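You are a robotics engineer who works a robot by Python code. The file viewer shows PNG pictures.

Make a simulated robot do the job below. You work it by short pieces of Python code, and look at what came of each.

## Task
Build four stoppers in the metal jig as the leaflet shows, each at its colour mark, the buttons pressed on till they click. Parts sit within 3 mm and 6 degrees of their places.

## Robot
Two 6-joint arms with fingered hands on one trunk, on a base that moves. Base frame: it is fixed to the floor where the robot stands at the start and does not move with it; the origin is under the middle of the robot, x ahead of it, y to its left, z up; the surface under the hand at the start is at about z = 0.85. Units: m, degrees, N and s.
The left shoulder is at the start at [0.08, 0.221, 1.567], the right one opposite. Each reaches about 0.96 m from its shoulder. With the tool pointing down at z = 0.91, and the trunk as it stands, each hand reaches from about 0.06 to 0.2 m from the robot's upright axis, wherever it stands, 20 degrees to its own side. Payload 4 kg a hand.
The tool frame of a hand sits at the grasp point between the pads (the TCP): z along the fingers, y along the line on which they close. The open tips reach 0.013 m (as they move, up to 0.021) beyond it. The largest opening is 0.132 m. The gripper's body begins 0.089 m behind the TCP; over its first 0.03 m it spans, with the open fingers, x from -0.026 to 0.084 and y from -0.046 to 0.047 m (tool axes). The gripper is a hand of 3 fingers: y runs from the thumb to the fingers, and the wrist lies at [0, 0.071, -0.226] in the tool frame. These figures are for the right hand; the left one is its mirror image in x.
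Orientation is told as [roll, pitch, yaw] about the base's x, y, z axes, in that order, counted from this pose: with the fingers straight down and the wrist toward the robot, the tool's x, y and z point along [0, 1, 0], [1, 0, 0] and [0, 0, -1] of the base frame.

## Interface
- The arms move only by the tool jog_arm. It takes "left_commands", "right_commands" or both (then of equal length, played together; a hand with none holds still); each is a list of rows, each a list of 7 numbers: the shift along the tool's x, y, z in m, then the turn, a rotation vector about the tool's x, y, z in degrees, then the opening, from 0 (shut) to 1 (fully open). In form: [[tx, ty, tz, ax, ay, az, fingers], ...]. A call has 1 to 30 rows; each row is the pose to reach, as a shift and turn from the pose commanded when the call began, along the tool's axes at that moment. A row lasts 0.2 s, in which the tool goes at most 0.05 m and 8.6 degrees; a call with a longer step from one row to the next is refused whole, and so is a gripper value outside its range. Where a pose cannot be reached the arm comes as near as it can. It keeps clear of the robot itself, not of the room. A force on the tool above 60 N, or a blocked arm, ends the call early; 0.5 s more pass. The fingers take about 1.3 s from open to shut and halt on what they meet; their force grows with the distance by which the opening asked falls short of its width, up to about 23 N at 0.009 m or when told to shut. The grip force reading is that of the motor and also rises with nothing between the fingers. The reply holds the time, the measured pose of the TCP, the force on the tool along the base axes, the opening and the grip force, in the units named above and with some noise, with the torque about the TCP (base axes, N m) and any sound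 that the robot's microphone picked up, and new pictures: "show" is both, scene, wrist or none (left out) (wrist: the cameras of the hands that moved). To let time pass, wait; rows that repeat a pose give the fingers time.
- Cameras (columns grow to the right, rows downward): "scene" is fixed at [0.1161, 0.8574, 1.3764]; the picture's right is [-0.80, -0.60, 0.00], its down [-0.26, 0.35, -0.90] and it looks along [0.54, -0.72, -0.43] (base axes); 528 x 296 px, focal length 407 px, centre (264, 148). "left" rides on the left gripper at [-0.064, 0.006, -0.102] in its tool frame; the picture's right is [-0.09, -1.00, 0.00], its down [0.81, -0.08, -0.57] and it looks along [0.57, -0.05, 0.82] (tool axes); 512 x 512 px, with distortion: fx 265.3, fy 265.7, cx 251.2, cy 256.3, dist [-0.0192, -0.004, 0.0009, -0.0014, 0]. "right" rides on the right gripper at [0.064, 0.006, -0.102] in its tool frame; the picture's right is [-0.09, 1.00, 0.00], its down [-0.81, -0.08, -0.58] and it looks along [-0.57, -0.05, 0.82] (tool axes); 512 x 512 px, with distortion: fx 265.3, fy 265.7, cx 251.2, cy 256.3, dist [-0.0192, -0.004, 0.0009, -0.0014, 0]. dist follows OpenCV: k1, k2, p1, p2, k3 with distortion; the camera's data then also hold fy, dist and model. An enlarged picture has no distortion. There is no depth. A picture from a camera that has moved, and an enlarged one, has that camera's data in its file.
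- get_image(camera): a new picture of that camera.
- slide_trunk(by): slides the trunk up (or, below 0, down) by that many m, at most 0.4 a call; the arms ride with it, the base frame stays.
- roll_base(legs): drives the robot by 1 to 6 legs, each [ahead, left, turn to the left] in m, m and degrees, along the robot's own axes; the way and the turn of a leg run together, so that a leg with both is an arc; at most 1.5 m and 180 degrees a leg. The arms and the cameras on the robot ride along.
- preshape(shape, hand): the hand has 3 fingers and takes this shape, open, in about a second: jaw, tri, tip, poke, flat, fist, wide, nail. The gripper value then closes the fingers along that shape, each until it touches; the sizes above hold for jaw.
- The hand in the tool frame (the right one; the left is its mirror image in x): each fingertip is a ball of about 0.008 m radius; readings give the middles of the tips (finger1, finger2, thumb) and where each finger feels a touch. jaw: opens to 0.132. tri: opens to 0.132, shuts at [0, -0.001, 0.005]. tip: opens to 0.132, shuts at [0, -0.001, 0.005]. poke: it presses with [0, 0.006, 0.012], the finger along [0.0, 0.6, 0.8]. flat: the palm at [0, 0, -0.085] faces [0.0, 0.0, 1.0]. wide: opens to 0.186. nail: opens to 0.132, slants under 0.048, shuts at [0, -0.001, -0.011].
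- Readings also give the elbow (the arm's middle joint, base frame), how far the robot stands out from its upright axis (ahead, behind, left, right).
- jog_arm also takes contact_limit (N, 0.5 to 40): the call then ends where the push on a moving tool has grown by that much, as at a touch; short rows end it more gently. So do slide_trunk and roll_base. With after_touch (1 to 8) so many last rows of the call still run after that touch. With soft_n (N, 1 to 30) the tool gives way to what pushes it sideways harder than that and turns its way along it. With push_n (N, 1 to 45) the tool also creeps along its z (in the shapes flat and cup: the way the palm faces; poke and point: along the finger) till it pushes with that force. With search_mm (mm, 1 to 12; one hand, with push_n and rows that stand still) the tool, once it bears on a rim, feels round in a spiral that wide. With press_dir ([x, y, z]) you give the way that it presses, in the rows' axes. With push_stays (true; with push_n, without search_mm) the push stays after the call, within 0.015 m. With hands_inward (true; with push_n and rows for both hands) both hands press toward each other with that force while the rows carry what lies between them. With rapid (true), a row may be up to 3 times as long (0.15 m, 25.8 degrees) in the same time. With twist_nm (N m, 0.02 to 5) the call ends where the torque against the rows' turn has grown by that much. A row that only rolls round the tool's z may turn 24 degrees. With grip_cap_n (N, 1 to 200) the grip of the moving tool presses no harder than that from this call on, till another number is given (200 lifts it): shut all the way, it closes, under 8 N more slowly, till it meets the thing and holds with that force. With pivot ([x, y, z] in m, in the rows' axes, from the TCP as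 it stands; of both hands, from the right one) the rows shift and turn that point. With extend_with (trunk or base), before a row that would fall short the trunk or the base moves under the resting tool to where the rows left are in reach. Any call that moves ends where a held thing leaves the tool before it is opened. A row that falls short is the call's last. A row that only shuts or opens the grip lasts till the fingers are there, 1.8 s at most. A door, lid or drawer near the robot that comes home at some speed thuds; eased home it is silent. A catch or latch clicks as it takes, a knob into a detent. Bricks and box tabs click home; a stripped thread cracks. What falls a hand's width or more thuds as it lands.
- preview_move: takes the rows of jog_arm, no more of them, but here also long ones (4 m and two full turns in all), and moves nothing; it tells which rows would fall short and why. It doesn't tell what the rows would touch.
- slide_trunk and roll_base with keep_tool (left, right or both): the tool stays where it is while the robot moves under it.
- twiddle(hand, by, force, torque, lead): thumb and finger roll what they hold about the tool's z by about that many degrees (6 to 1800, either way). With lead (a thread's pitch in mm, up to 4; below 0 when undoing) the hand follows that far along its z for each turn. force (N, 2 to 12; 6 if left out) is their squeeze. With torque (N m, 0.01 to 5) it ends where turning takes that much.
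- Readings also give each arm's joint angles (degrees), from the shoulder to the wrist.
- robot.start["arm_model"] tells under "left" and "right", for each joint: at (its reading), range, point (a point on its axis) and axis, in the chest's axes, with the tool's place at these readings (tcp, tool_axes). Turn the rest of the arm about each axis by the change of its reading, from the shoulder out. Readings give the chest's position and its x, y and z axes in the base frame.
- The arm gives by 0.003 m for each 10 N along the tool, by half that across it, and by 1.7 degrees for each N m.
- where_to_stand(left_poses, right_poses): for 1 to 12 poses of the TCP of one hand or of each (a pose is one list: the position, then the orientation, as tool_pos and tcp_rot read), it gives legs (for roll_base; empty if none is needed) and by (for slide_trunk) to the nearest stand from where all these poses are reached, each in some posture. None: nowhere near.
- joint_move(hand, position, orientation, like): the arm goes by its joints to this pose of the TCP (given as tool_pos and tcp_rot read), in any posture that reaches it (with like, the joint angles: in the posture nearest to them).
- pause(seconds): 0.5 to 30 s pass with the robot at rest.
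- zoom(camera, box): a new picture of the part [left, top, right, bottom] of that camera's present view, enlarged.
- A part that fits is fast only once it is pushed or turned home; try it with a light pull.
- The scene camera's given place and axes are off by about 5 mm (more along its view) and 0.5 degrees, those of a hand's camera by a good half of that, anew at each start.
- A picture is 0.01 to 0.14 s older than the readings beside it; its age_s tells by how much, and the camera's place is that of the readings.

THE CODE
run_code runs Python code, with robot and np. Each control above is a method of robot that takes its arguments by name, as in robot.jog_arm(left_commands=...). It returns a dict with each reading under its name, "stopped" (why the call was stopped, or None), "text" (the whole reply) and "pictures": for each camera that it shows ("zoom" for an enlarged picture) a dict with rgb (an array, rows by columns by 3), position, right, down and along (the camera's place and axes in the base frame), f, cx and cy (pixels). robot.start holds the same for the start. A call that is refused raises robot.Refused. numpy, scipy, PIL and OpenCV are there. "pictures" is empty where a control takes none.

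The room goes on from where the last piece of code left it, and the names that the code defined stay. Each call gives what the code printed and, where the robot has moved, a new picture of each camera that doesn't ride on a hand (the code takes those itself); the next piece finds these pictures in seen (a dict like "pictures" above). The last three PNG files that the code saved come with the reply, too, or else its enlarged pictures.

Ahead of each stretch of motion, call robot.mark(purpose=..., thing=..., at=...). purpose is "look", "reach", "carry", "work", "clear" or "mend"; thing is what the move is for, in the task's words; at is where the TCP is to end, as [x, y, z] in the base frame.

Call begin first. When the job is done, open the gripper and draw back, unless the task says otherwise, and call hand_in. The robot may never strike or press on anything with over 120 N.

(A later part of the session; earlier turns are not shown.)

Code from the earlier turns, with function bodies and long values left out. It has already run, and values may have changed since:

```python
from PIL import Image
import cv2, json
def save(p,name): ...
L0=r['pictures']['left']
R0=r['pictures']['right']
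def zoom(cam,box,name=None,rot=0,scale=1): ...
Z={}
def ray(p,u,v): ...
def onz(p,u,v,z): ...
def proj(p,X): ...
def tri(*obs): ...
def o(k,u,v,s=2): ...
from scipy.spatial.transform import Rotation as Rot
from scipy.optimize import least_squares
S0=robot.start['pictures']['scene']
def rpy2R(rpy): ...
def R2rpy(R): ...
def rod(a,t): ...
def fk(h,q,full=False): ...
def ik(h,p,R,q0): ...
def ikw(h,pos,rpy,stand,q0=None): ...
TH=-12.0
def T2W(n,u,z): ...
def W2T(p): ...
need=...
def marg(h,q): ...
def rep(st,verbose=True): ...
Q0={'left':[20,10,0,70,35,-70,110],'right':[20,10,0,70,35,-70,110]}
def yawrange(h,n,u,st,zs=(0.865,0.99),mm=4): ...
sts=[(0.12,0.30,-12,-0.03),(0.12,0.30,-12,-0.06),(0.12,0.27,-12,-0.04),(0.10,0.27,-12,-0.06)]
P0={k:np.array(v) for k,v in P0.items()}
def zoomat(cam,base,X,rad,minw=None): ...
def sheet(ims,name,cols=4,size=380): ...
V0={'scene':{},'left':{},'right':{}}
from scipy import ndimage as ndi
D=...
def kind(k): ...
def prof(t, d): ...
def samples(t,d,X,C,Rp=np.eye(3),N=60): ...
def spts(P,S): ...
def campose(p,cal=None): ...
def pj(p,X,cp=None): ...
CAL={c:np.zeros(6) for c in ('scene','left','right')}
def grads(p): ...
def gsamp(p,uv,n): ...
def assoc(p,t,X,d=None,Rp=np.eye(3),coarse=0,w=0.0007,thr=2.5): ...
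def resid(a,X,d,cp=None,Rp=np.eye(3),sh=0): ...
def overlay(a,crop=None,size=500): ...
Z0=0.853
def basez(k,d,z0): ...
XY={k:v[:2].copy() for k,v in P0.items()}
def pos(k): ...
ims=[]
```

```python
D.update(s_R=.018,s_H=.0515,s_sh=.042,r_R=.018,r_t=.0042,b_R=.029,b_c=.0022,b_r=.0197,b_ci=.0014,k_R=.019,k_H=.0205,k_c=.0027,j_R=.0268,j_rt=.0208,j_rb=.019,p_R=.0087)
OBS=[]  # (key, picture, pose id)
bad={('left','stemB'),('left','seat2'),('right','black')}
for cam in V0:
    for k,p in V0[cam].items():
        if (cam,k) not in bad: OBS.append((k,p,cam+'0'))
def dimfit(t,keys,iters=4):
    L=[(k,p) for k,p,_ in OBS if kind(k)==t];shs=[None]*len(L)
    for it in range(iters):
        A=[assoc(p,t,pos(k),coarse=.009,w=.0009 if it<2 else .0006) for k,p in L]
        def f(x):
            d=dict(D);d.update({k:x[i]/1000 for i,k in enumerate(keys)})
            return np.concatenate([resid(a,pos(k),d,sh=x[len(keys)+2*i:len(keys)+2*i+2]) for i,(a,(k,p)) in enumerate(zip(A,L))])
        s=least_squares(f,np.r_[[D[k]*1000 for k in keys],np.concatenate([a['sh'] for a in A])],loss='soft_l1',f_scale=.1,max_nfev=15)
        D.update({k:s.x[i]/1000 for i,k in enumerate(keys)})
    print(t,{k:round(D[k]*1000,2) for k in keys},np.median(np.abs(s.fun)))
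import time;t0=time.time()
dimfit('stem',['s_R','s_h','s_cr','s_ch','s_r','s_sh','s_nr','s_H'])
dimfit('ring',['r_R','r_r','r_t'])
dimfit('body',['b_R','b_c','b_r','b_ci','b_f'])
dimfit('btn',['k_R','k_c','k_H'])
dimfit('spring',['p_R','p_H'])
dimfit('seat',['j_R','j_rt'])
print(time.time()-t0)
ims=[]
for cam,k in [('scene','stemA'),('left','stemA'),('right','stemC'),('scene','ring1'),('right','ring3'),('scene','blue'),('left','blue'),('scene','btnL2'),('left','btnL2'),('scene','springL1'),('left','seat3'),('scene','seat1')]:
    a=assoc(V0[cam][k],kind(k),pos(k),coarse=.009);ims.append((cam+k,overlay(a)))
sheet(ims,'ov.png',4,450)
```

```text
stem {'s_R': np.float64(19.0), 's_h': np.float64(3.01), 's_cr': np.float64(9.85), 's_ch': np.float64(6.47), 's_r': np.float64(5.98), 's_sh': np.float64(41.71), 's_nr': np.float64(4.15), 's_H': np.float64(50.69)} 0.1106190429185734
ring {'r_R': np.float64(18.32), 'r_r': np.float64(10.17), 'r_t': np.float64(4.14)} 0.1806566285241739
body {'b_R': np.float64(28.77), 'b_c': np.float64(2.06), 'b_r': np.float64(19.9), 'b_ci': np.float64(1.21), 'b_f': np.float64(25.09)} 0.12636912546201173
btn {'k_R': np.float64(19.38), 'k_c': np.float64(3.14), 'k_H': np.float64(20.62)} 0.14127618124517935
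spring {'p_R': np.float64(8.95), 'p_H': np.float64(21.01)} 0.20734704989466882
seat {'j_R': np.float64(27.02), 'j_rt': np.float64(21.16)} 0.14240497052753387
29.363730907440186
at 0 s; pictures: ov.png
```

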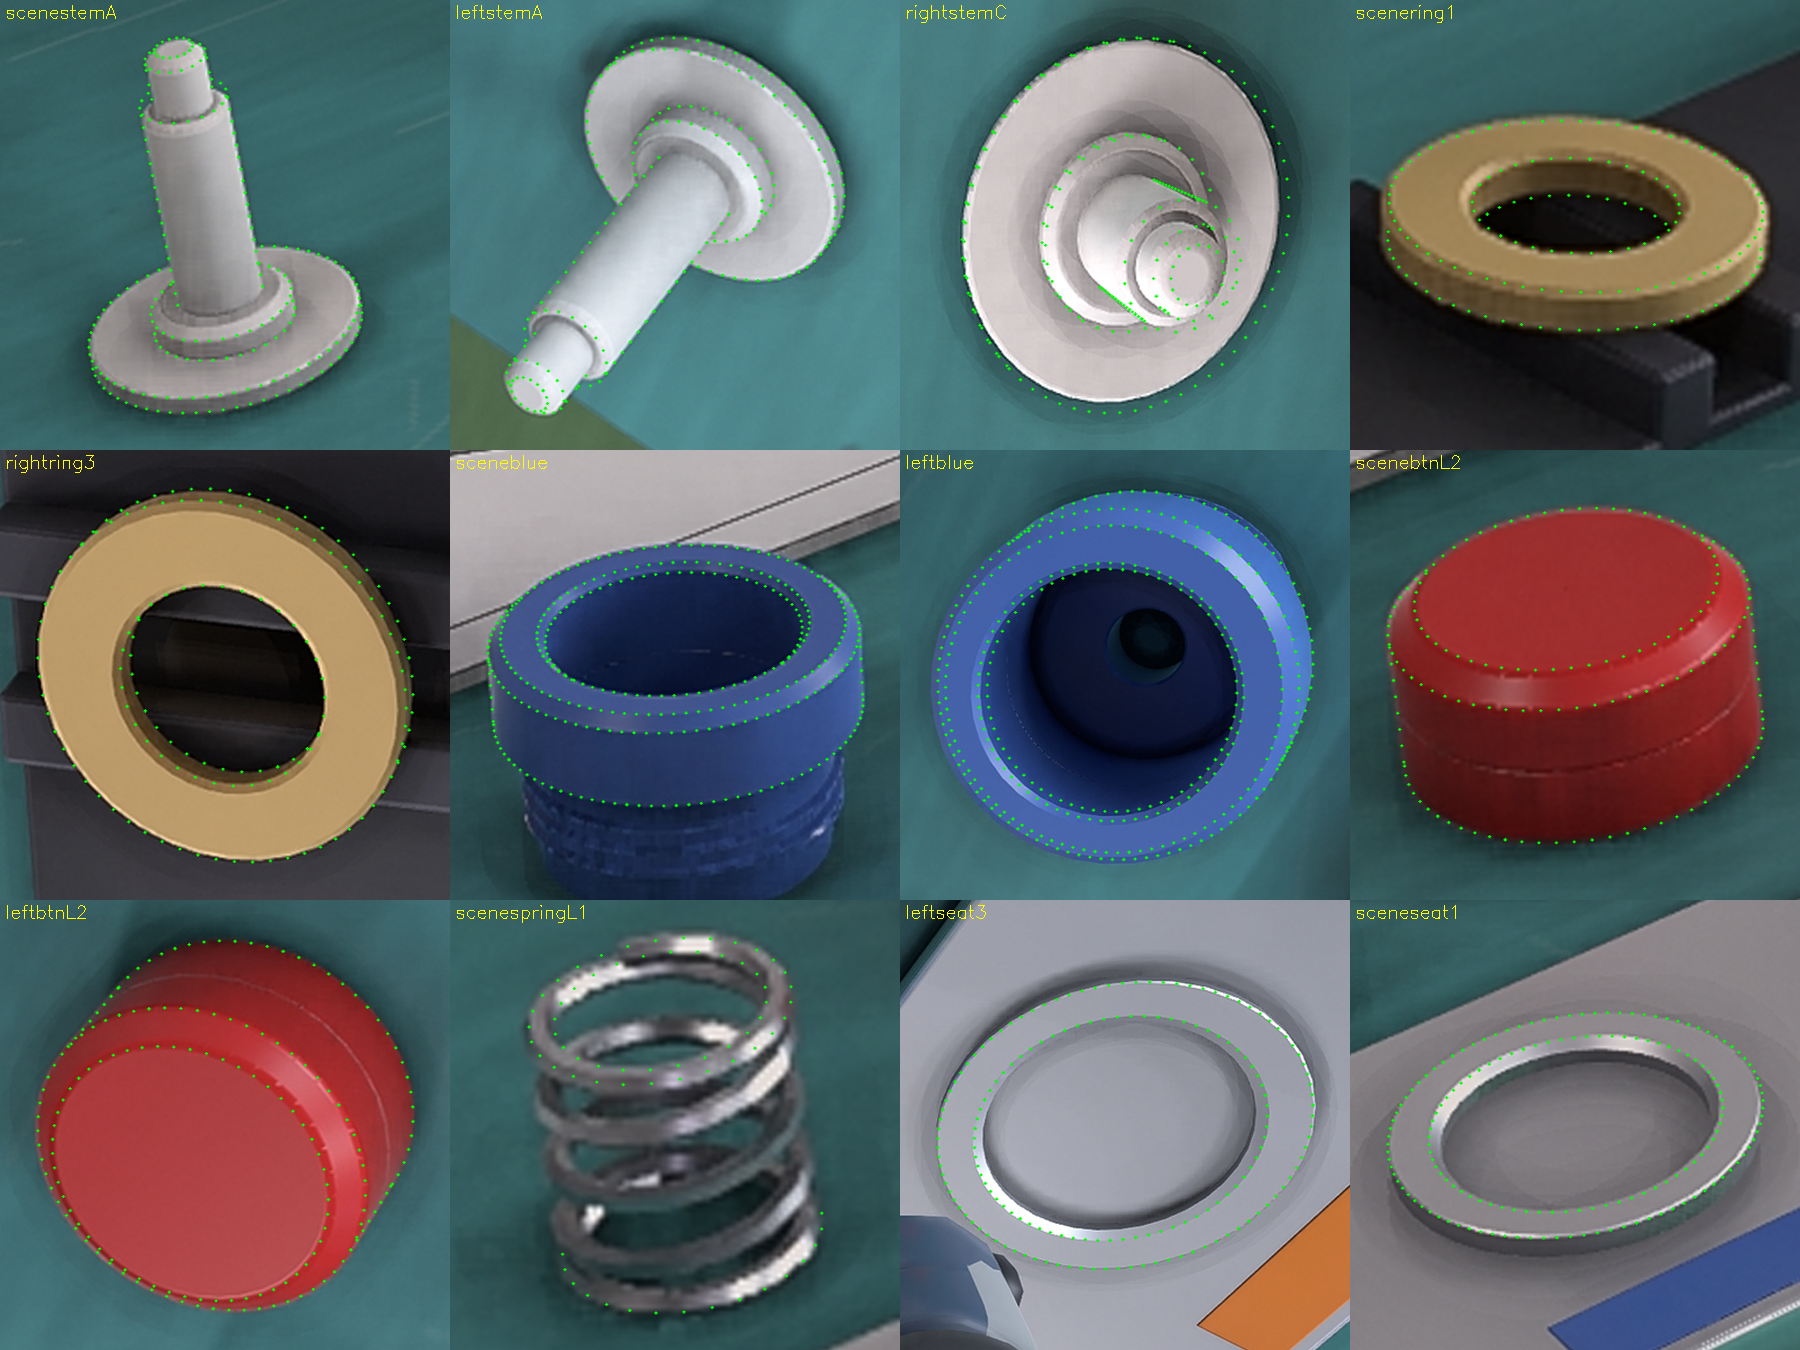

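```python
PN={}  # per-pose corrections
DK={'stem':['s_R','s_h','s_cr','s_ch','s_r','s_sh','s_nr','s_H'],'ring':['r_R','r_r','r_t','r_z'],'body':['b_R','b_c','b_r','b_ci','b_f','b_H'],'btn':['k_R','k_c','k_H'],'spring':['p_R','p_H'],'seat':['j_R','j_rt','j_z']}
SIG={'scene':np.r_[.005,.005,.008,[np.radians(.5)]*3],'left':np.r_[.003,.003,.004,[np.radians(.3)]*3],'right':np.r_[.003,.003,.004,[np.radians(.3)]*3]}
PSIG=np.r_[[.0003]*3,[np.radians(.05)]*3]
def campose(p,cal=None):
    if cal is None: cal=CAL[p['cam']]+PN.get(p.get('pid'),0)
    if 'M' not in p:
        M=np.array([p['right'],p['down'],p['along']]).T;U,_,Vt=np.linalg.svd(M);p['M']=U@Vt
    M=p['M']
    return np.array(p['position'])+M@cal[:3],M@Rot.from_rotvec(cal[3:]).as_matrix()
for k,p,pid in OBS: p['pid']=pid
AC={}
def BA(iters=3,coarse=0.0,w=.0006,dims=True,redo=None,verbose=True):
    global Z0
    for i,(k,p,pid) in enumerate(OBS):
        if i not in AC or redo is None or i>=redo: AC[i]=assoc(p,kind(k),pos(k),coarse=coarse,w=w)
    names={};n=0
    def add(nm,m):
        nonlocal n
        if nm not in names: names[nm]=np.arange(n,n+m);n+=m
    for c in CAL: add(c,6)
    add('Z0',1)
    for k,p,pid in OBS:
        add(k,2)
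        if p['cam']!='scene': add(('pose',pid),6);PN.setdefault(pid,np.zeros(6))
    for t in DK:
        for dk in DK[t]: add(dk,1)
    for it in range(iters):
        H=np.eye(n)*1e2;g=np.zeros(n);rep=[]
        for c in CAL: H[names[c],names[c]]+=1/SIG[c]**2;g[names[c]]+=CAL[c]/SIG[c]**2
        for nm in names:
            if isinstance(nm,tuple): H[names[nm],names[nm]]+=1/PSIG**2;g[names[nm]]+=PN[nm[1]]/PSIG**2
            elif nm in D: H[names[nm],names[nm]]+=1e6 if dims or nm in('r_z','j_z') else 1e14
        for i,(k,p,pid) in enumerate(OBS):
            a=AC[i];t=kind(k)
            if len(a['S'])<10: continue
            cal=CAL[p['cam']]+PN.get(pid,0);cp=campose(p,cal);X=pos(k);r=resid(a,X,D,cp);J=[];ix=[];e=1e-5
            Jc=[(resid(a,X,D,campose(p,cal+e*np.eye(6)[j]))-r)/e for j in range(6)]
            J+=Jc;ix+=list(names[p['cam']])
            if p['cam']!='scene': J+=Jc;ix+=list(names[('pose',pid)])
            J+=[(resid(a,X+e*np.eye(3)[j],D,cp)-r)/e for j in range(3)];ix+=list(names[k])+list(names['Z0'])
            for dk in DK[t]:
                d=dict(D);d[dk]+=e;J.append((resid(a,np.r_[X[:2],basez(k,d,Z0)],d,cp)-r)/e);ix+=list(names[dk])
            J=np.array(J).T;sg=max(.08,.5/a['ppm']*1000)*(2.5 if t=='spring' else 1)
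            sc=max(sg,1.5*np.median(np.abs(r)))
            W=1/(1+(r/sc)**2)/sg**2*min(1,8/len(r))
            H[np.ix_(ix,ix)]+=J.T@(J*W[:,None]);g[ix]+=J.T@(W*r);rep.append((k,pid,round(float(np.median(np.abs(r))),2)))
        dx=-np.linalg.solve(H,g)
        for nm,ii in names.items():
            if nm in CAL: CAL[nm]=CAL[nm]+dx[ii]
            elif isinstance(nm,tuple): PN[nm[1]]=PN[nm[1]]+dx[ii]
            elif nm=='Z0': Z0+=dx[ii][0]
            elif nm in D: D[nm]+=float(dx[ii][0])
            else: XY[nm]=XY[nm]+dx[ii]
    sd=np.sqrt(np.diag(np.linalg.inv(H)))
    if verbose:
        for c in CAL: print(c,(CAL[c][:3]*1000).round(2),np.degrees(CAL[c][3:]).round(2),'sd',(sd[names[c]][:3]*1000).round(2),np.degrees(sd[names[c]][3:]).round(2))
        print('Z0',round(Z0,4),sd[names['Z0']],{k:round(float(v)*1000,2) for k,v in D.items()})
        print('worst',sorted(rep,key=lambda x:-x[2])[:6],'median',np.median([x[2] for x in rep]))
    return {k:sd[v] for k,v in names.items()}
BA(5,coarse=.009,dims=False);BA(3,coarse=.003,verbose=False);sd=BA(3,coarse=0.001)
for k in XY: print(k,XY[k],W2T(pos(k)),sd[k])
```

```text
scene [ 1.59 -6.07  3.97] [-0.52  0.29 -0.06] sd [3.18 2.26 2.36] [0.04 0.15 0.08]
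left [-2.24 -2.1   3.35] [ 0.15  0.52 -0.07] sd [2.03 2.25 2.22] [0.12 0.12 0.15]
right [-3.9  -1.52 -1.02] [-0.01  0.11  0.14] sd [2.15 2.18 2.3 ] [0.1  0.13 0.15]
Z0 0.8506 [0.0023] {'s_R': 19.0, 's_h': 3.01, 's_cr': 9.85, 's_ch': 6.47, 's_r': 5.98, 's_sh': 41.71, 's_nr': 4.15, 's_H': 50.69, 'r_R': 18.32, 'r_r': 10.17, 'r_t': 4.14, 'r_z': 10.1, 'b_R': 28.77, 'b_c': 2.06, 'b_r': 19.9, 'b_ci': 1.21, 'b_H': 40.0, 'b_f': 25.09, 'b_lr': 23.0, 'k_R': 19.38, 'k_c': 3.14, 'k_H': 20.62, 'p_R': 8.95, 'p_w': 1.7, 'p_H': 21.01, 'j_R': 27.02, 'j_rt': 21.16, 'j_rb': 19.0, 'j_h': 4.0, 'j_z': 13.49}
worst [('ring4', 'scene0', 0.5), ('springL2', 'scene0', 0.49), ('orange', 'scene0', 0.43), ('springR2', 'scene0', 0.42), ('stemC', 'scene0', 0.33), ('springL2', 'left0', 0.32)] median 0.18
scene [ 1.08 -1.81 -1.14] [-0.33  0.32 -0.07] sd [3.18 2.56 5.72] [0.04 0.15 0.08]
left [-0.14 -1.55  4.16] [ 0.06  0.29 -0.19] sd [2.04 2.25 2.25] [0.12 0.12 0.15]
right [-1.25  0.89 -2.67] [-0.09 -0.18  0.08] sd [2.17 2.31 2.39] [0.1  0.13 0.15]
Z0 0.8494 [0.003] {'s_R': 18.91, 's_h': 3.1, 's_cr': 9.9, 's_ch': 6.63, 's_r': 5.97, 's_sh': 41.99, 's_nr': 4.06, 's_H': 50.96, 'r_R': 18.91, 'r_r': 10.42, 'r_t': 3.66, 'r_z': 10.14, 'b_R': 28.86, 'b_c': 2.01, 'b_r': 20.06, 'b_ci': 1.21, 'b_H': 40.33, 'b_f': 25.36, 'b_lr': 23.0, 'k_R': 19.4, 'k_c': 3.24, 'k_H': 20.64, 'p_R': 9.14, 'p_w': 1.7, 'p_H': 20.56, 'j_R': 26.88, 'j_rt': 21.0, 'j_rb': 19.0, 'j_h': 4.0, 'j_z': 13.25}
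worst [('springR2', 'scene0', 0.39), ('springL1', 'scene0', 0.29), ('springL2', 'left0', 0.24), ('springR1', 'scene0', 0.22), ('springL1', 'left0', 0.22), ('ring4', 'scene0', 0.21)] median 0.12
seat1 [0.6625 0.421 ] [0.5605 0.5496 0.8627] [0.0022 0.0028]
seat2 [0.6433 0.3333] [0.56   0.4598 0.8627] [0.0021 0.0025]
seat3 [0.6242 0.2456] [0.5595 0.37   0.8627] [0.0021 0.0023]
seat4 [0.6049 0.158 ] [0.5589 0.2804 0.8627] [0.0021 0.0022]
stemA [0.8029 0.4622] [0.6893 0.619  0.8494] [0.0024 0.003 ]
stemB [0.9197 0.3972] [0.8171 0.5797 0.8494] [0.0027 0.0029]
stemC [ 0.721  -0.0981] [0.7256 0.054  0.8494] [0.0022 0.0025]
stemD [0.5287 0.0148] [0.5141 0.1244 0.8494] [0.0022 0.0023]
ring1 [0.6249 0.0159] [0.608  0.1455 0.8596] [0.0021 0.0023]
ring2 [ 0.6034 -0.0713] [0.605  0.0557 0.8596] [0.0022 0.0024]
ring3 [ 0.5866 -0.1595] [ 0.607  -0.034   0.8596] [0.0023 0.0027]
ring4 [ 0.5675 -0.2472] [ 0.6065 -0.1238  0.8596] [0.0024 0.003 ]
blue [0.7259 0.2497] [0.6581 0.3952 0.8494] [0.0021 0.0023]
green [ 0.7257 -0.1964] [ 0.7507 -0.0412  0.8494] [0.0024 0.0029]
orange [ 0.8336 -0.1671] [0.8501 0.0098 0.8494] [0.0025 0.0028]
black [ 0.488  -0.2377] [ 0.5267 -0.131   0.8494] [0.0025 0.0031]
springL1 [0.7397 0.4144] [0.6374 0.5592 0.8494] [0.0023 0.0028]
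springL2 [0.883  0.4745] [0.7651 0.6477 0.8494] [0.0027 0.0032]
springR1 [0.6927 0.0257] [0.6722 0.1692 0.8494] [0.0022 0.0023]
springR2 [ 0.6284 -0.2183] [ 0.6601 -0.0829  0.8494] [0.0023 0.0029]
btnL1 [0.6905 0.1514] [0.6439 0.2917 0.8494] [0.0021 0.0022]
btnL2 [0.7504 0.3536] [0.6605 0.5019 0.8494] [0.0022 0.0026]
btnR1 [ 0.5067 -0.0782] [0.5119 0.0288 0.8494] [0.0023 0.0025]
btnR2 [ 0.7386 -0.3106] [ 0.7871 -0.1502  0.8494] [0.0025 0.0034]
at 0 s; pictures: none, as the robot has not moved
```

```python
ST=dict(robot.start)
def upd(r):
    for k,v in r.items():
        if k not in('pictures',): ST[k]=v
    return r
def cur(h): return np.array(ST[h+'_tool_pos']),rpy2R(ST[h+'_tcp_rot'])
def torows(h,poses):
    p0,R0_=cur(h)
    return [list(map(float,np.r_[R0_.T@(p-p0),Rot.from_matrix(R0_.T@R).as_rotvec(degrees=True),g])) for p,R,g in poses]
def chest(): return np.array(ST['chest position']),np.array(ST['chest axes']).T
def ikc(h,p,R,q0=None):
    c,Rc=chest();return ik(h,Rc.T@(p-c),Rc.T@R,ST[h+'_joint angles'] if q0 is None else q0)
def ease(s): return .5*s+.5*(1-np.cos(np.pi*s))/2
def jointpath(h,p,R,g0,g1,N):
    c,Rc=chest();q0=np.array(ST[h+'_joint angles']);q1,e=ikc(h,p,R,Q0[h]);print(h,q1.round(0),e)
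    pc,Rcur=cur(h);pf,Rf=fk(h,q0);dp=pc-(c+Rc@pf);dR=Rot.from_matrix(Rcur@(Rc@Rf).T).as_rotvec();out=[]
    for s in ease(np.arange(1,N+1)/N):
        pp,RR=fk(h,q0+(q1-q0)*s);out.append((c+Rc@pp+dp*(1-s),Rot.from_rotvec(dR*(1-s)).as_matrix()@Rc@RR,g0+(g1-g0)*s))
    return out
PL=jointpath('left',np.array([.554,.359,1.05]),rpy2R([0,0,145]),1,.22,24)
PR=jointpath('right',np.array([.465,-.36,1.09]),rpy2R([0,0,-140]),1,.22,24)
for P_ in (PL,PR):
    for p,R,g in P_[::3]: print(p,W2T(p),R2rpy(R).round(0))
    print(max(np.degrees(Rot.from_matrix(a[1].T@b[1]).magnitude()) for a,b in zip(P_,P_[1:])))
r=robot.preview_move(left_commands=torows('left',PL),right_commands=torows('right',PR));print(r['text'])
```

```text
left [ 23.  12.   0.  96.  33. -85. 125.] 0
right [ 29.   3.   0. 114.  37. -98. 123.] 0
[0.73   0.229  1.0555] [0.6664 0.3758 1.0555] [ -0. -29.   3.]
[0.727  0.2591 1.0547] [0.6572 0.4046 1.0547] [ -2. -32.  18.]
[0.7143 0.2974 1.0533] [0.6369 0.4394 1.0533] [ -6. -33.  39.]
[0.6885 0.3353 1.0505] [0.6037 0.4711 1.0505] [-12. -31.  63.]
[0.6524 0.3628 1.0464] [0.5627 0.4905 1.0464] [-15. -25.  88.]
[0.6146 0.3744 1.0431] [0.5233 0.494  1.0431] [-14. -16. 109.]
[0.5835 0.3725 1.0431] [0.4933 0.4857 1.0431] [ -9.  -8. 126.]
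[0.5626 0.3644 1.0468] [0.4745 0.4734 1.0468] [ -3.  -2. 139.]
8.002514613469558
[ 0.6732 -0.1439  1.051 ] [ 0.6884 -0.0008  1.051 ] [-1. -1. -3.]
[ 0.6843 -0.1831  1.0391] [ 0.7074 -0.0368  1.0391] [ -3.  -6. -16.]
[ 0.6846 -0.2357  1.0292] [ 0.7186 -0.0882  1.0292] [ -4. -12. -34.]
[ 0.6646 -0.2919  1.0251] [ 0.7108 -0.1474  1.0251] [ -2. -16. -56.]
[ 0.6237 -0.3379  1.0289] [ 0.6803 -0.2008  1.0289] [  1. -16. -80.]
[ 0.5717 -0.364   1.0408] [ 0.6349 -0.2372  1.0408] [   4.  -13. -102.]
[ 0.5217 -0.3706  1.0588] [ 0.5873 -0.254   1.0588] [   3.   -8. -121.]
[ 0.4829 -0.3654  1.0786] [ 0.5483 -0.257   1.0786] [   2.   -3. -134.]
7.830411928170877
every row is in reach
left fingertips at the last pose, as now bent (base frame): [[0.497, 0.41, 1.047], [0.484, 0.391, 1.047], [0.613, 0.315, 1.048]]
right fingertips at the last pose, as now bent (base frame): [[0.412, -0.417, 1.086], [0.397, -0.398, 1.086], [0.519, -0.312, 1.087]]
at 0 s; pictures: scene
```

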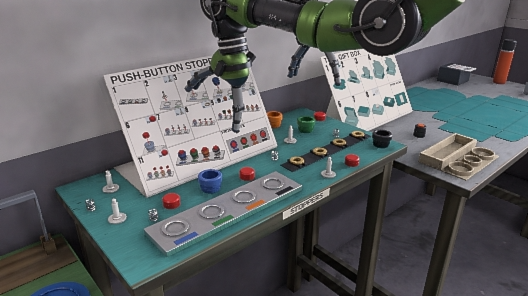

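```python
a=zoom('scene',[300,30,430,140],'z1.png',scale=2);Z['g']=a
print('gift corner',W2T(tri(o('c',708,198),o('r1',707,967))[0]))
for u,v in [(323,53),(393,51),(412,111),(357,135)]:
    print((u,v),[W2T(onz(S0,u,v,z)) for z in (0.85,1.05,1.1)])
for u,v in [(103,73),(259,52)]:
    print((u,v),[W2T(onz(S0,u,v,z)) for z in (1.08,1.1,1.12)])
```

```text
gift corner [ 0.6957 -0.2383  0.8119]
(323, 53) [array([ 1.4807, -0.9409,  0.85  ]), array([ 0.8936, -0.2556,  1.05  ]), array([ 0.7468, -0.0843,  1.1   ])]
(393, 51) [array([ 1.2445, -1.2908,  0.85  ]), array([ 0.7471, -0.4725,  1.05  ]), array([ 0.6227, -0.268 ,  1.1   ])]
(412, 111) [array([ 0.6335, -0.4692,  0.85  ]), array([0.3682, 0.0369, 1.05  ]), array([0.3019, 0.1634, 1.1   ])]
(357, 135) [array([ 0.6325, -0.1409,  0.85  ]), array([0.3676, 0.2404, 1.05  ]), array([0.3014, 0.3358, 1.1   ])]
(103, 73) [array([1.0372, 0.4794, 1.08  ]), array([0.9628, 0.5053, 1.1   ]), array([0.8885, 0.5312, 1.12  ])]
(259, 52) [array([ 0.9535, -0.0058,  1.08  ]), array([0.8847, 0.0528, 1.1   ]), array([0.816 , 0.1114, 1.12  ])]
at 0 s; pictures: z1.png
```

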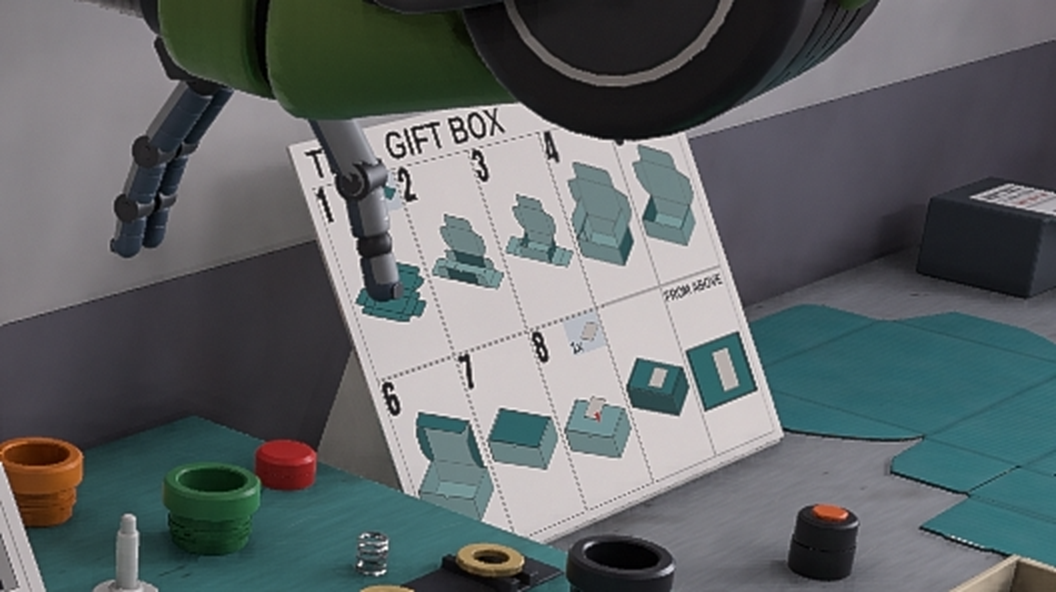

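```python
def brief(r,h):
    f=ST[h+'_wrist_force']
    print(h,'t',ST['time_s'],'stop',r.get('stopped'),'pos',ST[h+'_tool_pos'],'rot',ST[h+'_tcp_rot'],'F',f,'gap',ST[h+'_finger_gap'],'grip',ST[h+'_grip_force'],'tips',ST[h+'_fingertips'])
robot.mark(purpose='reach',thing='first stem',at=[0.803,0.462,1.0])
r=upd(robot.jog_arm(left_commands=torows('left',PL),right_commands=torows('right',PR)));print(r['text'])
```

```text
time_s: 6.5
left_tool_pos: [0.5508, 0.3591, 1.051]
left_tcp_rot: [-0.3, -0.1, 145.2]
left_wrist_force: [0.6, 0.7, 0.2]
left_wrist_torque: [-0.01, 0.02, -0.04]
left_finger_gap: 0.0295
left_grip_force: 0.0
left_shape: jaw
left_fingertips: [[-0.0127, 0.0232, 0.0049], [0.0123, 0.0232, 0.0048], [0.0001, -0.0235, 0.0041]]
left_joint angles: [23.4, 11.2, 0.0, 97.2, 33.1, -85.3, 125.9]
left_elbow: [0.1839, 0.2641, 1.2068]
right_tool_pos: [0.4607, -0.3598, 1.0926]
right_tcp_rot: [-0.3, 0.1, -140.1]
right_wrist_force: [0.3, 0.0, 0.6]
right_wrist_torque: [0.02, 0.02, 0.02]
right_finger_gap: 0.0285
right_grip_force: 0.0
right_shape: jaw
right_fingertips: [[0.0122, 0.022, 0.0046], [-0.0126, 0.0216, 0.0051], [0.0001, -0.0229, 0.0039]]
right_joint angles: [29.8, 2.2, 0.0, 115.3, 37.8, -99.1, 122.8]
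right_elbow: [0.1255, -0.2476, 1.1969]
left joints allow a turn about the tool's z of: [50.0, -40.0]
right joints allow a turn about the tool's z of: [50.0, -20.0]
trunk travel left (down, up): [-0.819, 0.021]
robot x, y, heading: [-0.004, -0.0007, -0.1]
stands out: [0.611, 0.29, 0.46, 0.469]
chest position: [0.003, -0.0007, 1.5658]
chest axes: [[1.0, 0.0, -0.002], [0.0, 1.0, 0.0], [0.002, 0.0, 1.0]]
at 6 s; pictures: scene
```

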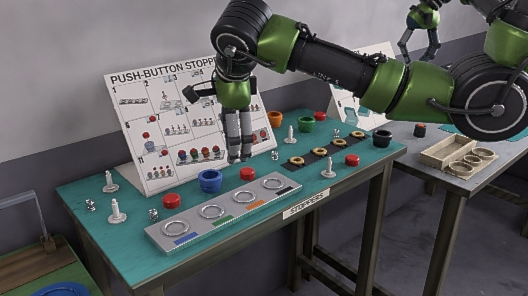

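```python
L1=robot.get_image(camera='left')['pictures']['left'];R1=robot.get_image(camera='right')['pictures']['right']
Image.fromarray(np.hstack([L1['rgb'],R1['rgb']])).resize((1536,768),Image.LANCZOS).save('z1.png')
zoom('scene',[170,85,290,170],'z2.png',scale=2)
```

```text
at 6 s; pictures: z1.png, z2.png
```

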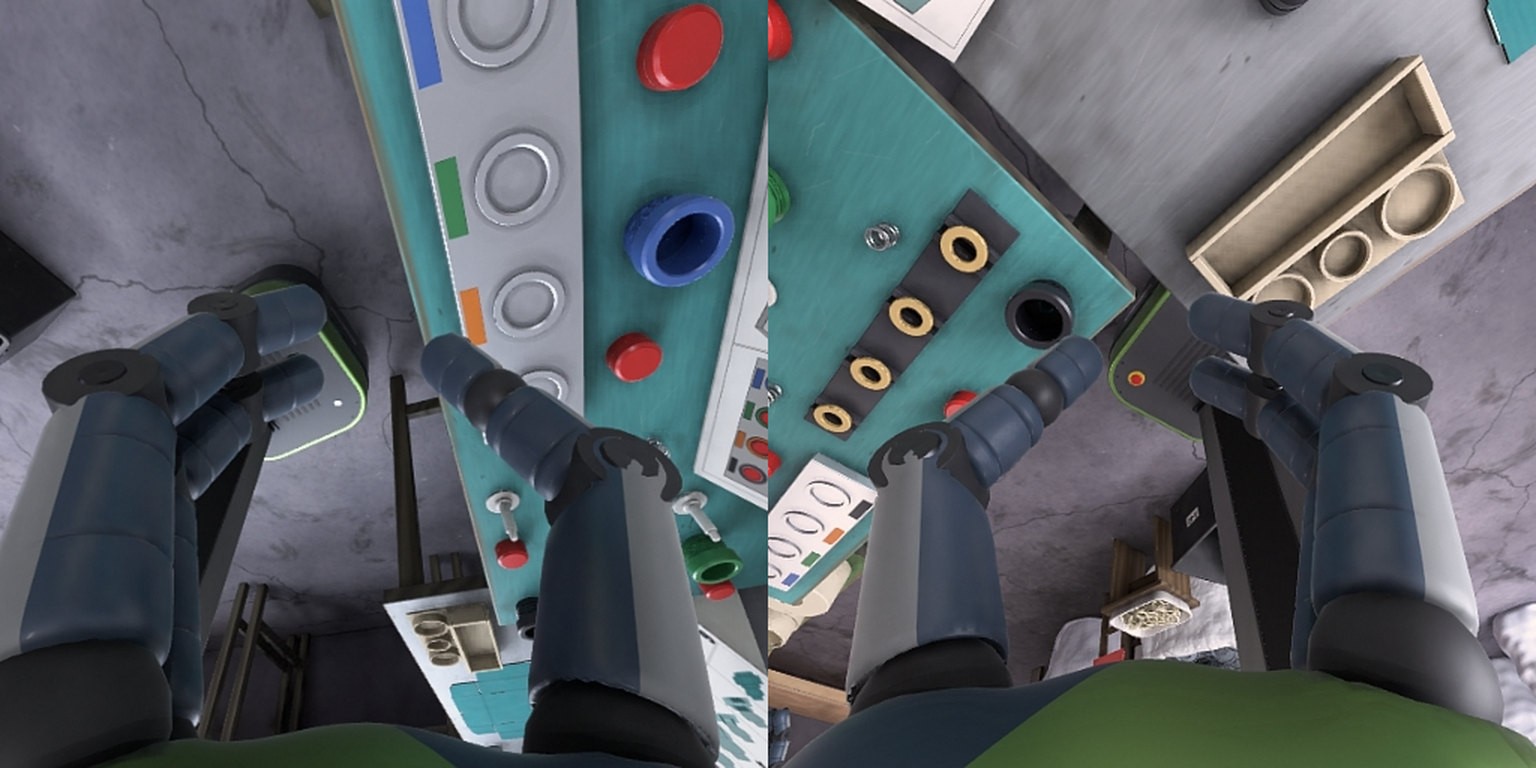

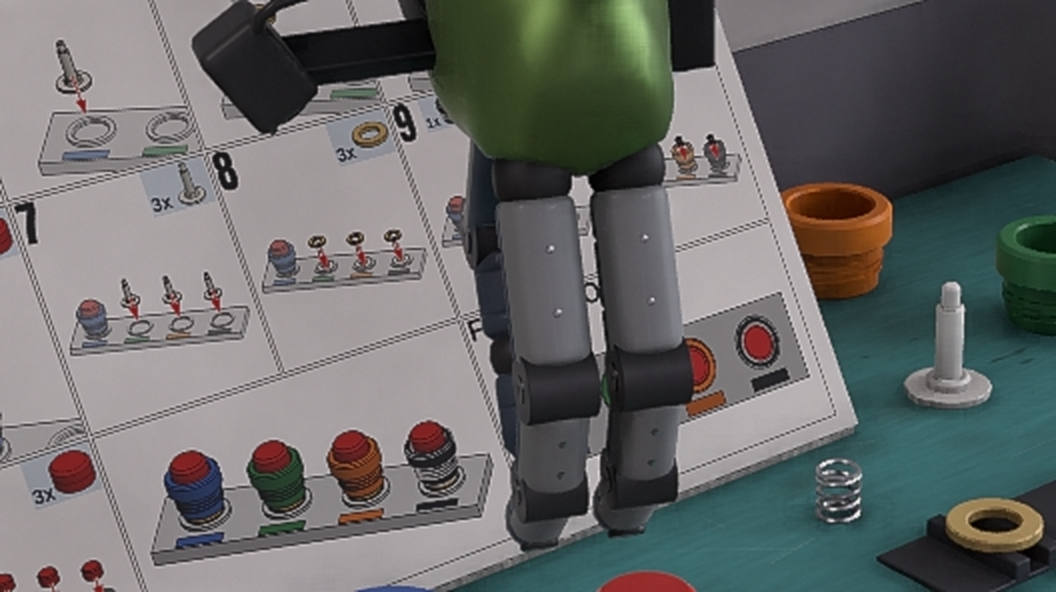

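```python
def fingerballs(h):
    p,R=cur(h);B=[]
    for i,t in enumerate(ST[h+'_fingertips']):
        s=-1 if i==2 else 1;y=abs(t[1]);ky=min(0.036+0.45*y,0.075)
        ch=[(t[0],t[1],t[2],.009),(t[0],s*(y+(ky-y)*.42),-.013,.0115),(t[0],s*ky,-.038,.0145),(t[0],s*.033,-.09,.015)]
        for a,b in zip(ch,ch[1:]):
            for f in np.linspace(0,1,8):
                c=np.array(a)*(1-f)+np.array(b)*f;B.append((p+R@c[:3],c[3]))
    return B
def addmask(p,B):
    H,W=p['rgb'].shape[:2];C,M=campose(p);u,v=np.meshgrid(np.arange(0,W,2),np.arange(0,H,2))
    d=np.stack([(u-p['cx'])/p['f'],(v-p['cy'])/p['f'],np.ones(u.shape)],-1)@M.T;d/=np.linalg.norm(d,axis=-1,keepdims=True);m=np.zeros(u.shape,bool)
    for c,r in B:
        e=c-C;m|=(d@e>0)&(e@e-(d@e)**2<r*r)
    p['mask']=cv2.resize(m.astype(np.uint8),(W,H),interpolation=cv2.INTER_NEAREST)>0
RAD={'stem':.036,'ring':.026,'body':.044,'btn':.028,'spring':.02,'seat':.034};HC={'stem':.022,'ring':.002,'body':.025,'btn':.01,'spring':.011,'seat':.003}
NP=[0]
def shot(cam,X,t,pid=None,mask=True,base=None):
    base=base or robot.get_image(camera=cam)['pictures'][cam]
    p=zoomat(cam,base,X+[0,0,HC[t]],RAD[t])
    if p is None: return None
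    p['pid']=pid
    if cam!='scene' and mask: addmask(p,fingerballs(cam))
    return p
def look(h,keys,show='ov.png',coarse=.004,ba=True):
    base=robot.get_image(camera=h)['pictures'][h];NP[0]+=1;pid=h+str(NP[0]);n0=len(OBS)
    for k in keys:
        p=shot(h,pos(k),kind(k),pid,base=base)
        if p is not None: OBS.append((k,p,pid))
    if ba:
        BA(2,coarse=coarse,redo=n0,verbose=False,dims=False);BA(2,coarse=.001,redo=n0,verbose=False,dims=False)
        if show: showobs(range(n0,len(OBS)),show)
    return n0
def showobs(ii,name):
    ims=[]
    for i in ii:
        k,p,pid=OBS[i]
        try: ims.append((k+' %d'%i,overlay(assoc(p,kind(k),pos(k)))))
        except Exception as e: print('no overlay',k,i)
    sheet(ims,name,min(4,len(ims)),400)
look('left',['seat2','seat3','btnL2','blue','btnL1','stemD'],'o1.png',.006)
look('right',['ring1','ring2','ring3','ring4','springR2','black'],'o2.png',.006)
sd=BA(3,coarse=.001)
for z in (.15,.25,.35): print(z,onz(L1,330/1.5,300/1.5,z),onz(L1,365/1.5,400/1.5,z),onz(R1,392/1.5,290/1.5,z),onz(R1,342/1.5,375/1.5,z))
p=zoom('left',[0,0,512,512]);p['cam']='left';addmask(p,fingerballs('left'));im=p['rgb'].copy();im[p['mask'],0]=160;Image.fromarray(im).save('m.png')
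```

```text
scene [ 4.64 -0.02 -0.45] [-0.33  0.12 -0.15] sd [1.39 1.68 1.52] [0.03 0.07 0.04]
left [ 1.88 -1.2   6.07] [ 0.05  0.32 -0.45] sd [0.72 1.31 1.52] [0.05 0.07 0.08]
right [-1.58 -1.32 -1.87] [-0.05  0.01 -0.05] sd [0.5  1.12 1.73] [0.08 0.07 0.08]
Z0 0.8481 [0.002] {'s_R': 18.89, 's_h': 3.11, 's_cr': 9.88, 's_ch': 6.6, 's_r': 5.96, 's_sh': 41.96, 's_nr': 4.05, 's_H': 50.9, 'r_R': 18.88, 'r_r': 10.41, 'r_t': 3.51, 'r_z': 10.22, 'b_R': 28.83, 'b_c': 2.01, 'b_r': 20.05, 'b_ci': 1.21, 'b_H': 40.3, 'b_f': 25.35, 'b_lr': 23.0, 'k_R': 19.38, 'k_c': 3.26, 'k_H': 20.64, 'p_R': 9.11, 'p_w': 1.7, 'p_H': 20.48, 'j_R': 26.83, 'j_rt': 20.97, 'j_rb': 19.0, 'j_h': 4.0, 'j_z': 13.13}
worst [('springR2', 'scene0', 0.37), ('ring4', 'scene0', 0.25), ('springL1', 'left0', 0.25), ('springL1', 'scene0', 0.24), ('springL2', 'left0', 0.24), ('springR2', 'right2', 0.21)] median 0.1
0.15 [0.2608 0.1061 0.15  ] [ 0.1716 -0.2298  0.15  ] [ 0.2244 -0.0888  0.15  ] [0.1894 0.2301 0.15  ]
0.25 [0.2927 0.1367 0.25  ] [ 0.2125 -0.1656  0.25  ] [ 0.2506 -0.1198  0.25  ] [0.219  0.1686 0.25  ]
0.35 [0.3246 0.1674 0.35  ] [ 0.2533 -0.1015  0.35  ] [ 0.2769 -0.1507  0.35  ] [0.2486 0.1071 0.35  ]
at 6 s; pictures: o1.png, o2.png, m.png
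```

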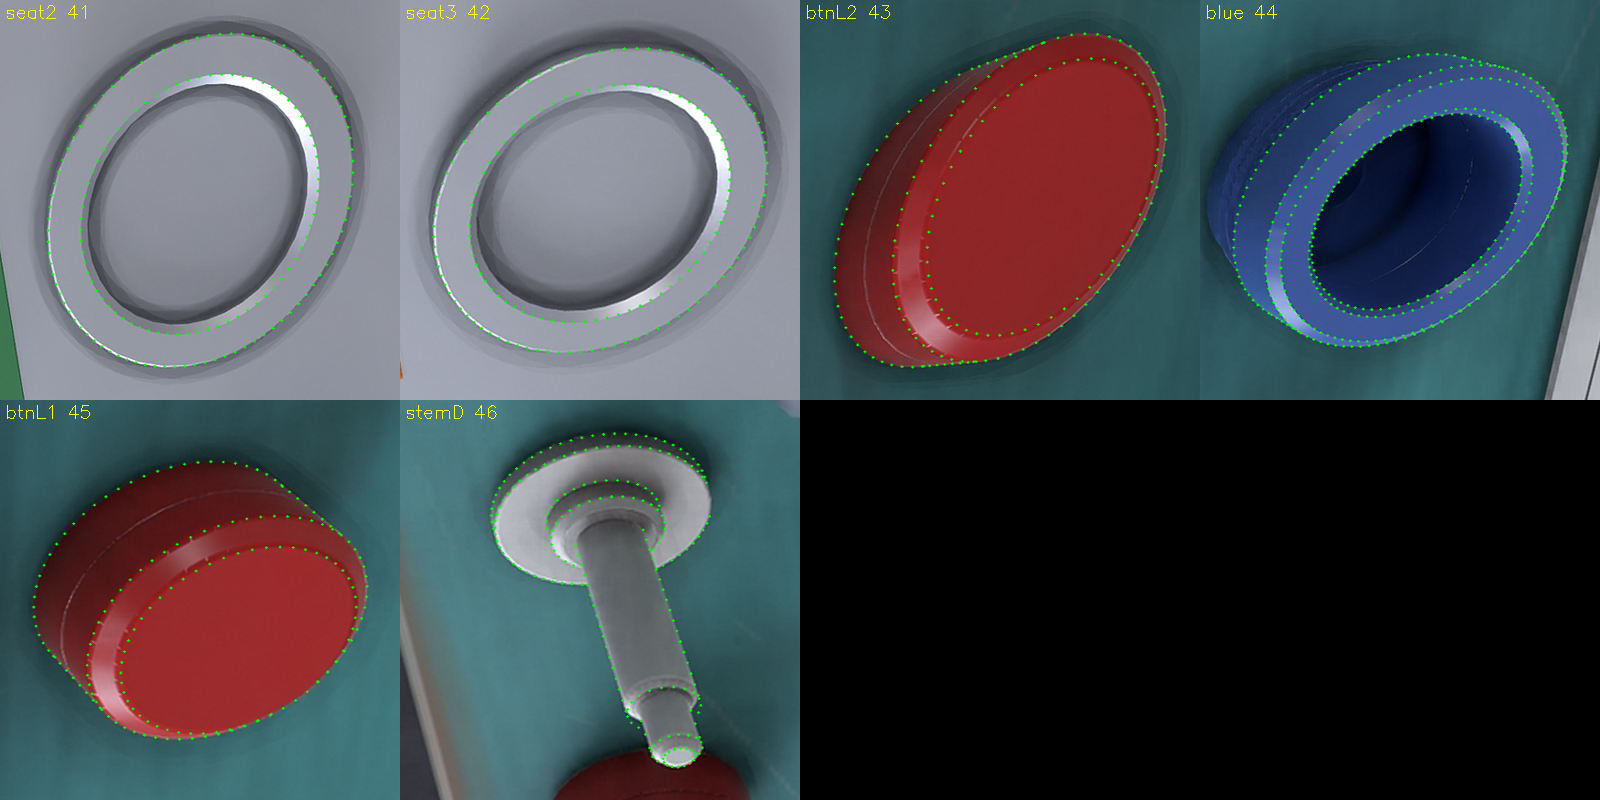

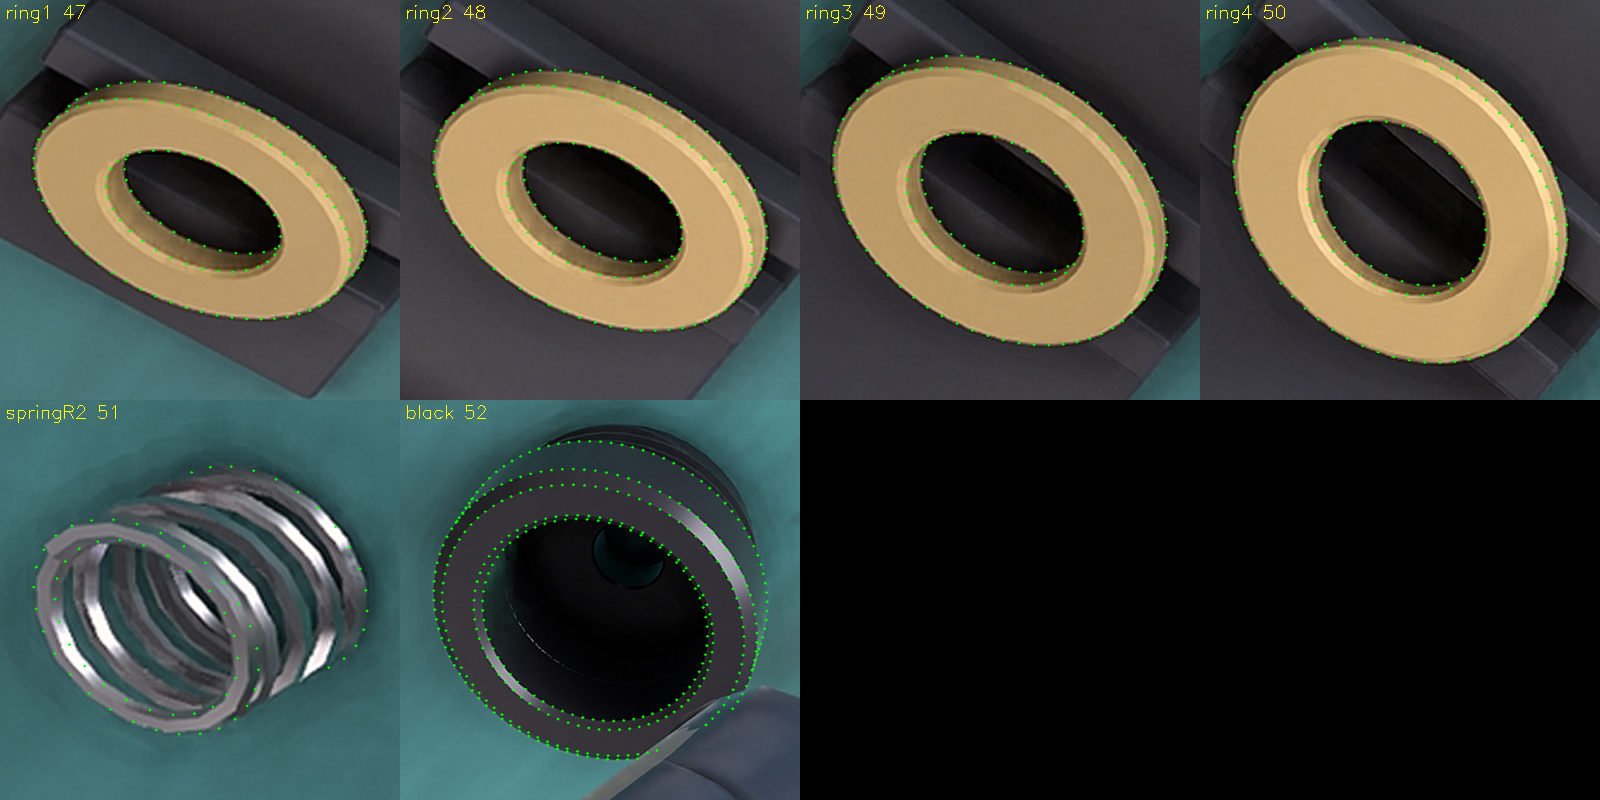

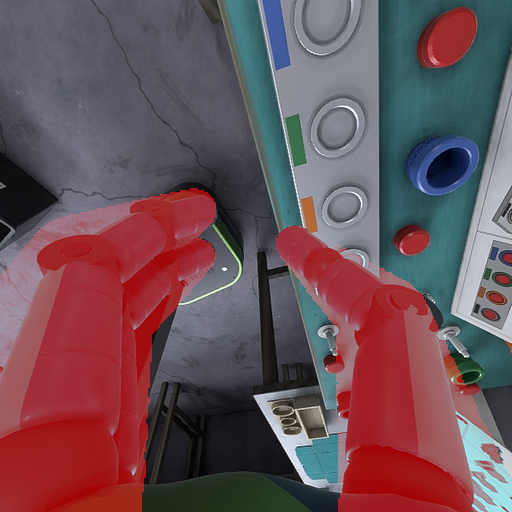

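```python
for z in (0,.2,.4): print(z,onz(L1,50,197,z),onz(L1,0,152,z),onz(L1,0,240,z), 'leg',onz(L1,213,8,z))
print(T2W(.135,.26,0))
```

```text
0 [-0.4643  0.465   0.    ] [-0.4782  0.7081  0.    ] [-0.8992  0.4447  0.    ] leg [0.5607 0.6304 0.    ]
0.2 [-0.2831  0.4561  0.2   ] [-0.2945  0.6571  0.2   ] [-0.6426  0.4393  0.2   ] leg [0.5643 0.5929 0.2   ]
0.4 [-0.1018  0.4472  0.4   ] [-0.1109  0.6061  0.4   ] [-0.3859  0.434   0.4   ] leg [0.5679 0.5553 0.4   ]
[0.1861 0.2263 0.    ]
at 6 s; pictures: none, as the robot has not moved
```

```python
robot.mark(purpose='reach',thing='first stem',at=[0.803,0.462,1.0])
r=upd(robot.roll_base(legs=[[0.166,0.2455,-11.9]]));print(r['text'])
```

```text
time_s: 9.0
left_tool_pos: [0.8042, 0.4631, 1.0515]
left_tcp_rot: [-0.2, -0.1, 133.1]
left_wrist_force: [-0.6, 0.0, -0.4]
left_wrist_torque: [-0.06, -0.03, -0.01]
left_finger_gap: 0.0295
left_grip_force: 0.1
left_shape: jaw
left_fingertips: [[-0.0127, 0.0232, 0.0049], [0.0123, 0.0232, 0.0048], [0.0001, -0.0235, 0.0041]]
left_joint angles: [23.3, 11.2, 0.0, 97.2, 33.1, -85.3, 125.9]
left_elbow: [0.4225, 0.445, 1.2069]
right_tool_pos: [0.5674, -0.2224, 1.0919]
right_tcp_rot: [-0.2, 0.0, -152.1]
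right_wrist_force: [-0.8, 0.1, 0.3]
right_wrist_torque: [-0.04, 0.03, 0.01]
right_finger_gap: 0.0285
right_grip_force: 0.2
right_shape: jaw
right_fingertips: [[0.0122, 0.022, 0.0046], [-0.0126, 0.0216, 0.0051], [0.0001, -0.0229, 0.0039]]
right_joint angles: [29.8, 2.3, 0.0, 115.2, 37.8, -99.0, 122.8]
right_elbow: [0.2624, -0.0427, 1.1939]
trunk travel left (down, up): [-0.819, 0.021]
robot x, y, heading: [0.1852, 0.2258, -12.0]
stands out: [0.612, 0.29, 0.462, 0.468]
chest position: [0.1943, 0.2254, 1.5668]
chest axes: [[0.978, -0.2084, -0.0031], [0.2084, 0.978, -0.0012], [0.0033, 0.0005, 1.0]]
at 9 s; pictures: scene
```

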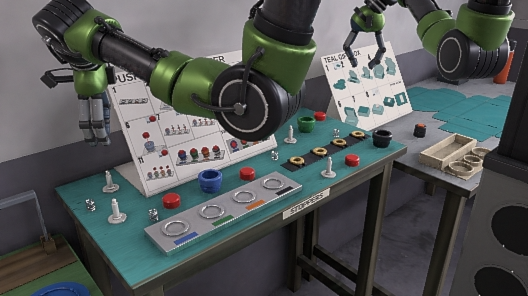

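```python
r=upd(robot.slide_trunk(by=-0.05));brief(r,'left');brief(r,'right');print(ST['chest position'])
L1=robot.get_image(camera='left')['pictures']['left'];R1=robot.get_image(camera='right')['pictures']['right']
Image.fromarray(np.hstack([L1['rgb'],R1['rgb']])).resize((1536,768),Image.LANCZOS).save('z1.png')
def visible(h,base,keys=None,maxd=.42):
    p=robot.zoom(camera=h,box=[0,0,512,512])['pictures']['zoom'];p['cam']=h;addmask(p,fingerballs(h));out=[]
    for k in (keys or XY):
        X=pos(k);t=kind(k);P=prof(t,D)[0];rr=P[:,0].max();a=np.arange(12)*np.pi/6
        Q=np.concatenate([X+np.stack([rr*np.cos(a),rr*np.sin(a),0*a+z],1) for z in (0,P[:,1].max())])
        C,M=campose(p)
        if ((Q-C)@M[:,2]).min()<.03 or np.linalg.norm(X-C)>maxd: continue
        uv=np.round(pj(p,Q)).astype(int);ins=(uv>4).all(1)&(uv<507).all(1)
        if ins.mean()<.9: continue
        if p['mask'][uv[ins,1],uv[ins,0]].mean()<.3: out.append(k)
    return out
print(visible('left',L1),visible('right',R1))
```

```text
left t 10.2 stop None pos [0.8028, 0.4612, 1.0022] rot [-0.3, -0.1, 133.2] F [-1.0, -0.1, 0.3] gap 0.0295 grip 0.0 tips [[-0.0127, 0.0232, 0.0049], [0.0123, 0.0232, 0.0048], [0.0001, -0.0235, 0.0041]]
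right t 10.2 stop None pos [0.5643, -0.2235, 1.0412] rot [-0.3, 0.1, -152.1] F [-0.6, -0.8, 0.5] gap 0.0285 grip 0.1 tips [[0.0122, 0.022, 0.0046], [-0.0126, 0.0216, 0.0051], [0.0001, -0.0229, 0.0039]]
[0.1918, 0.224, 1.5169]
['seat2', 'seat3', 'stemA', 'stemB', 'blue', 'springL1', 'springL2', 'btnL2'] ['stemC', 'ring3', 'ring4', 'green', 'black', 'springR2', 'btnR1']
at 10 s; pictures: scene, z1.png
```

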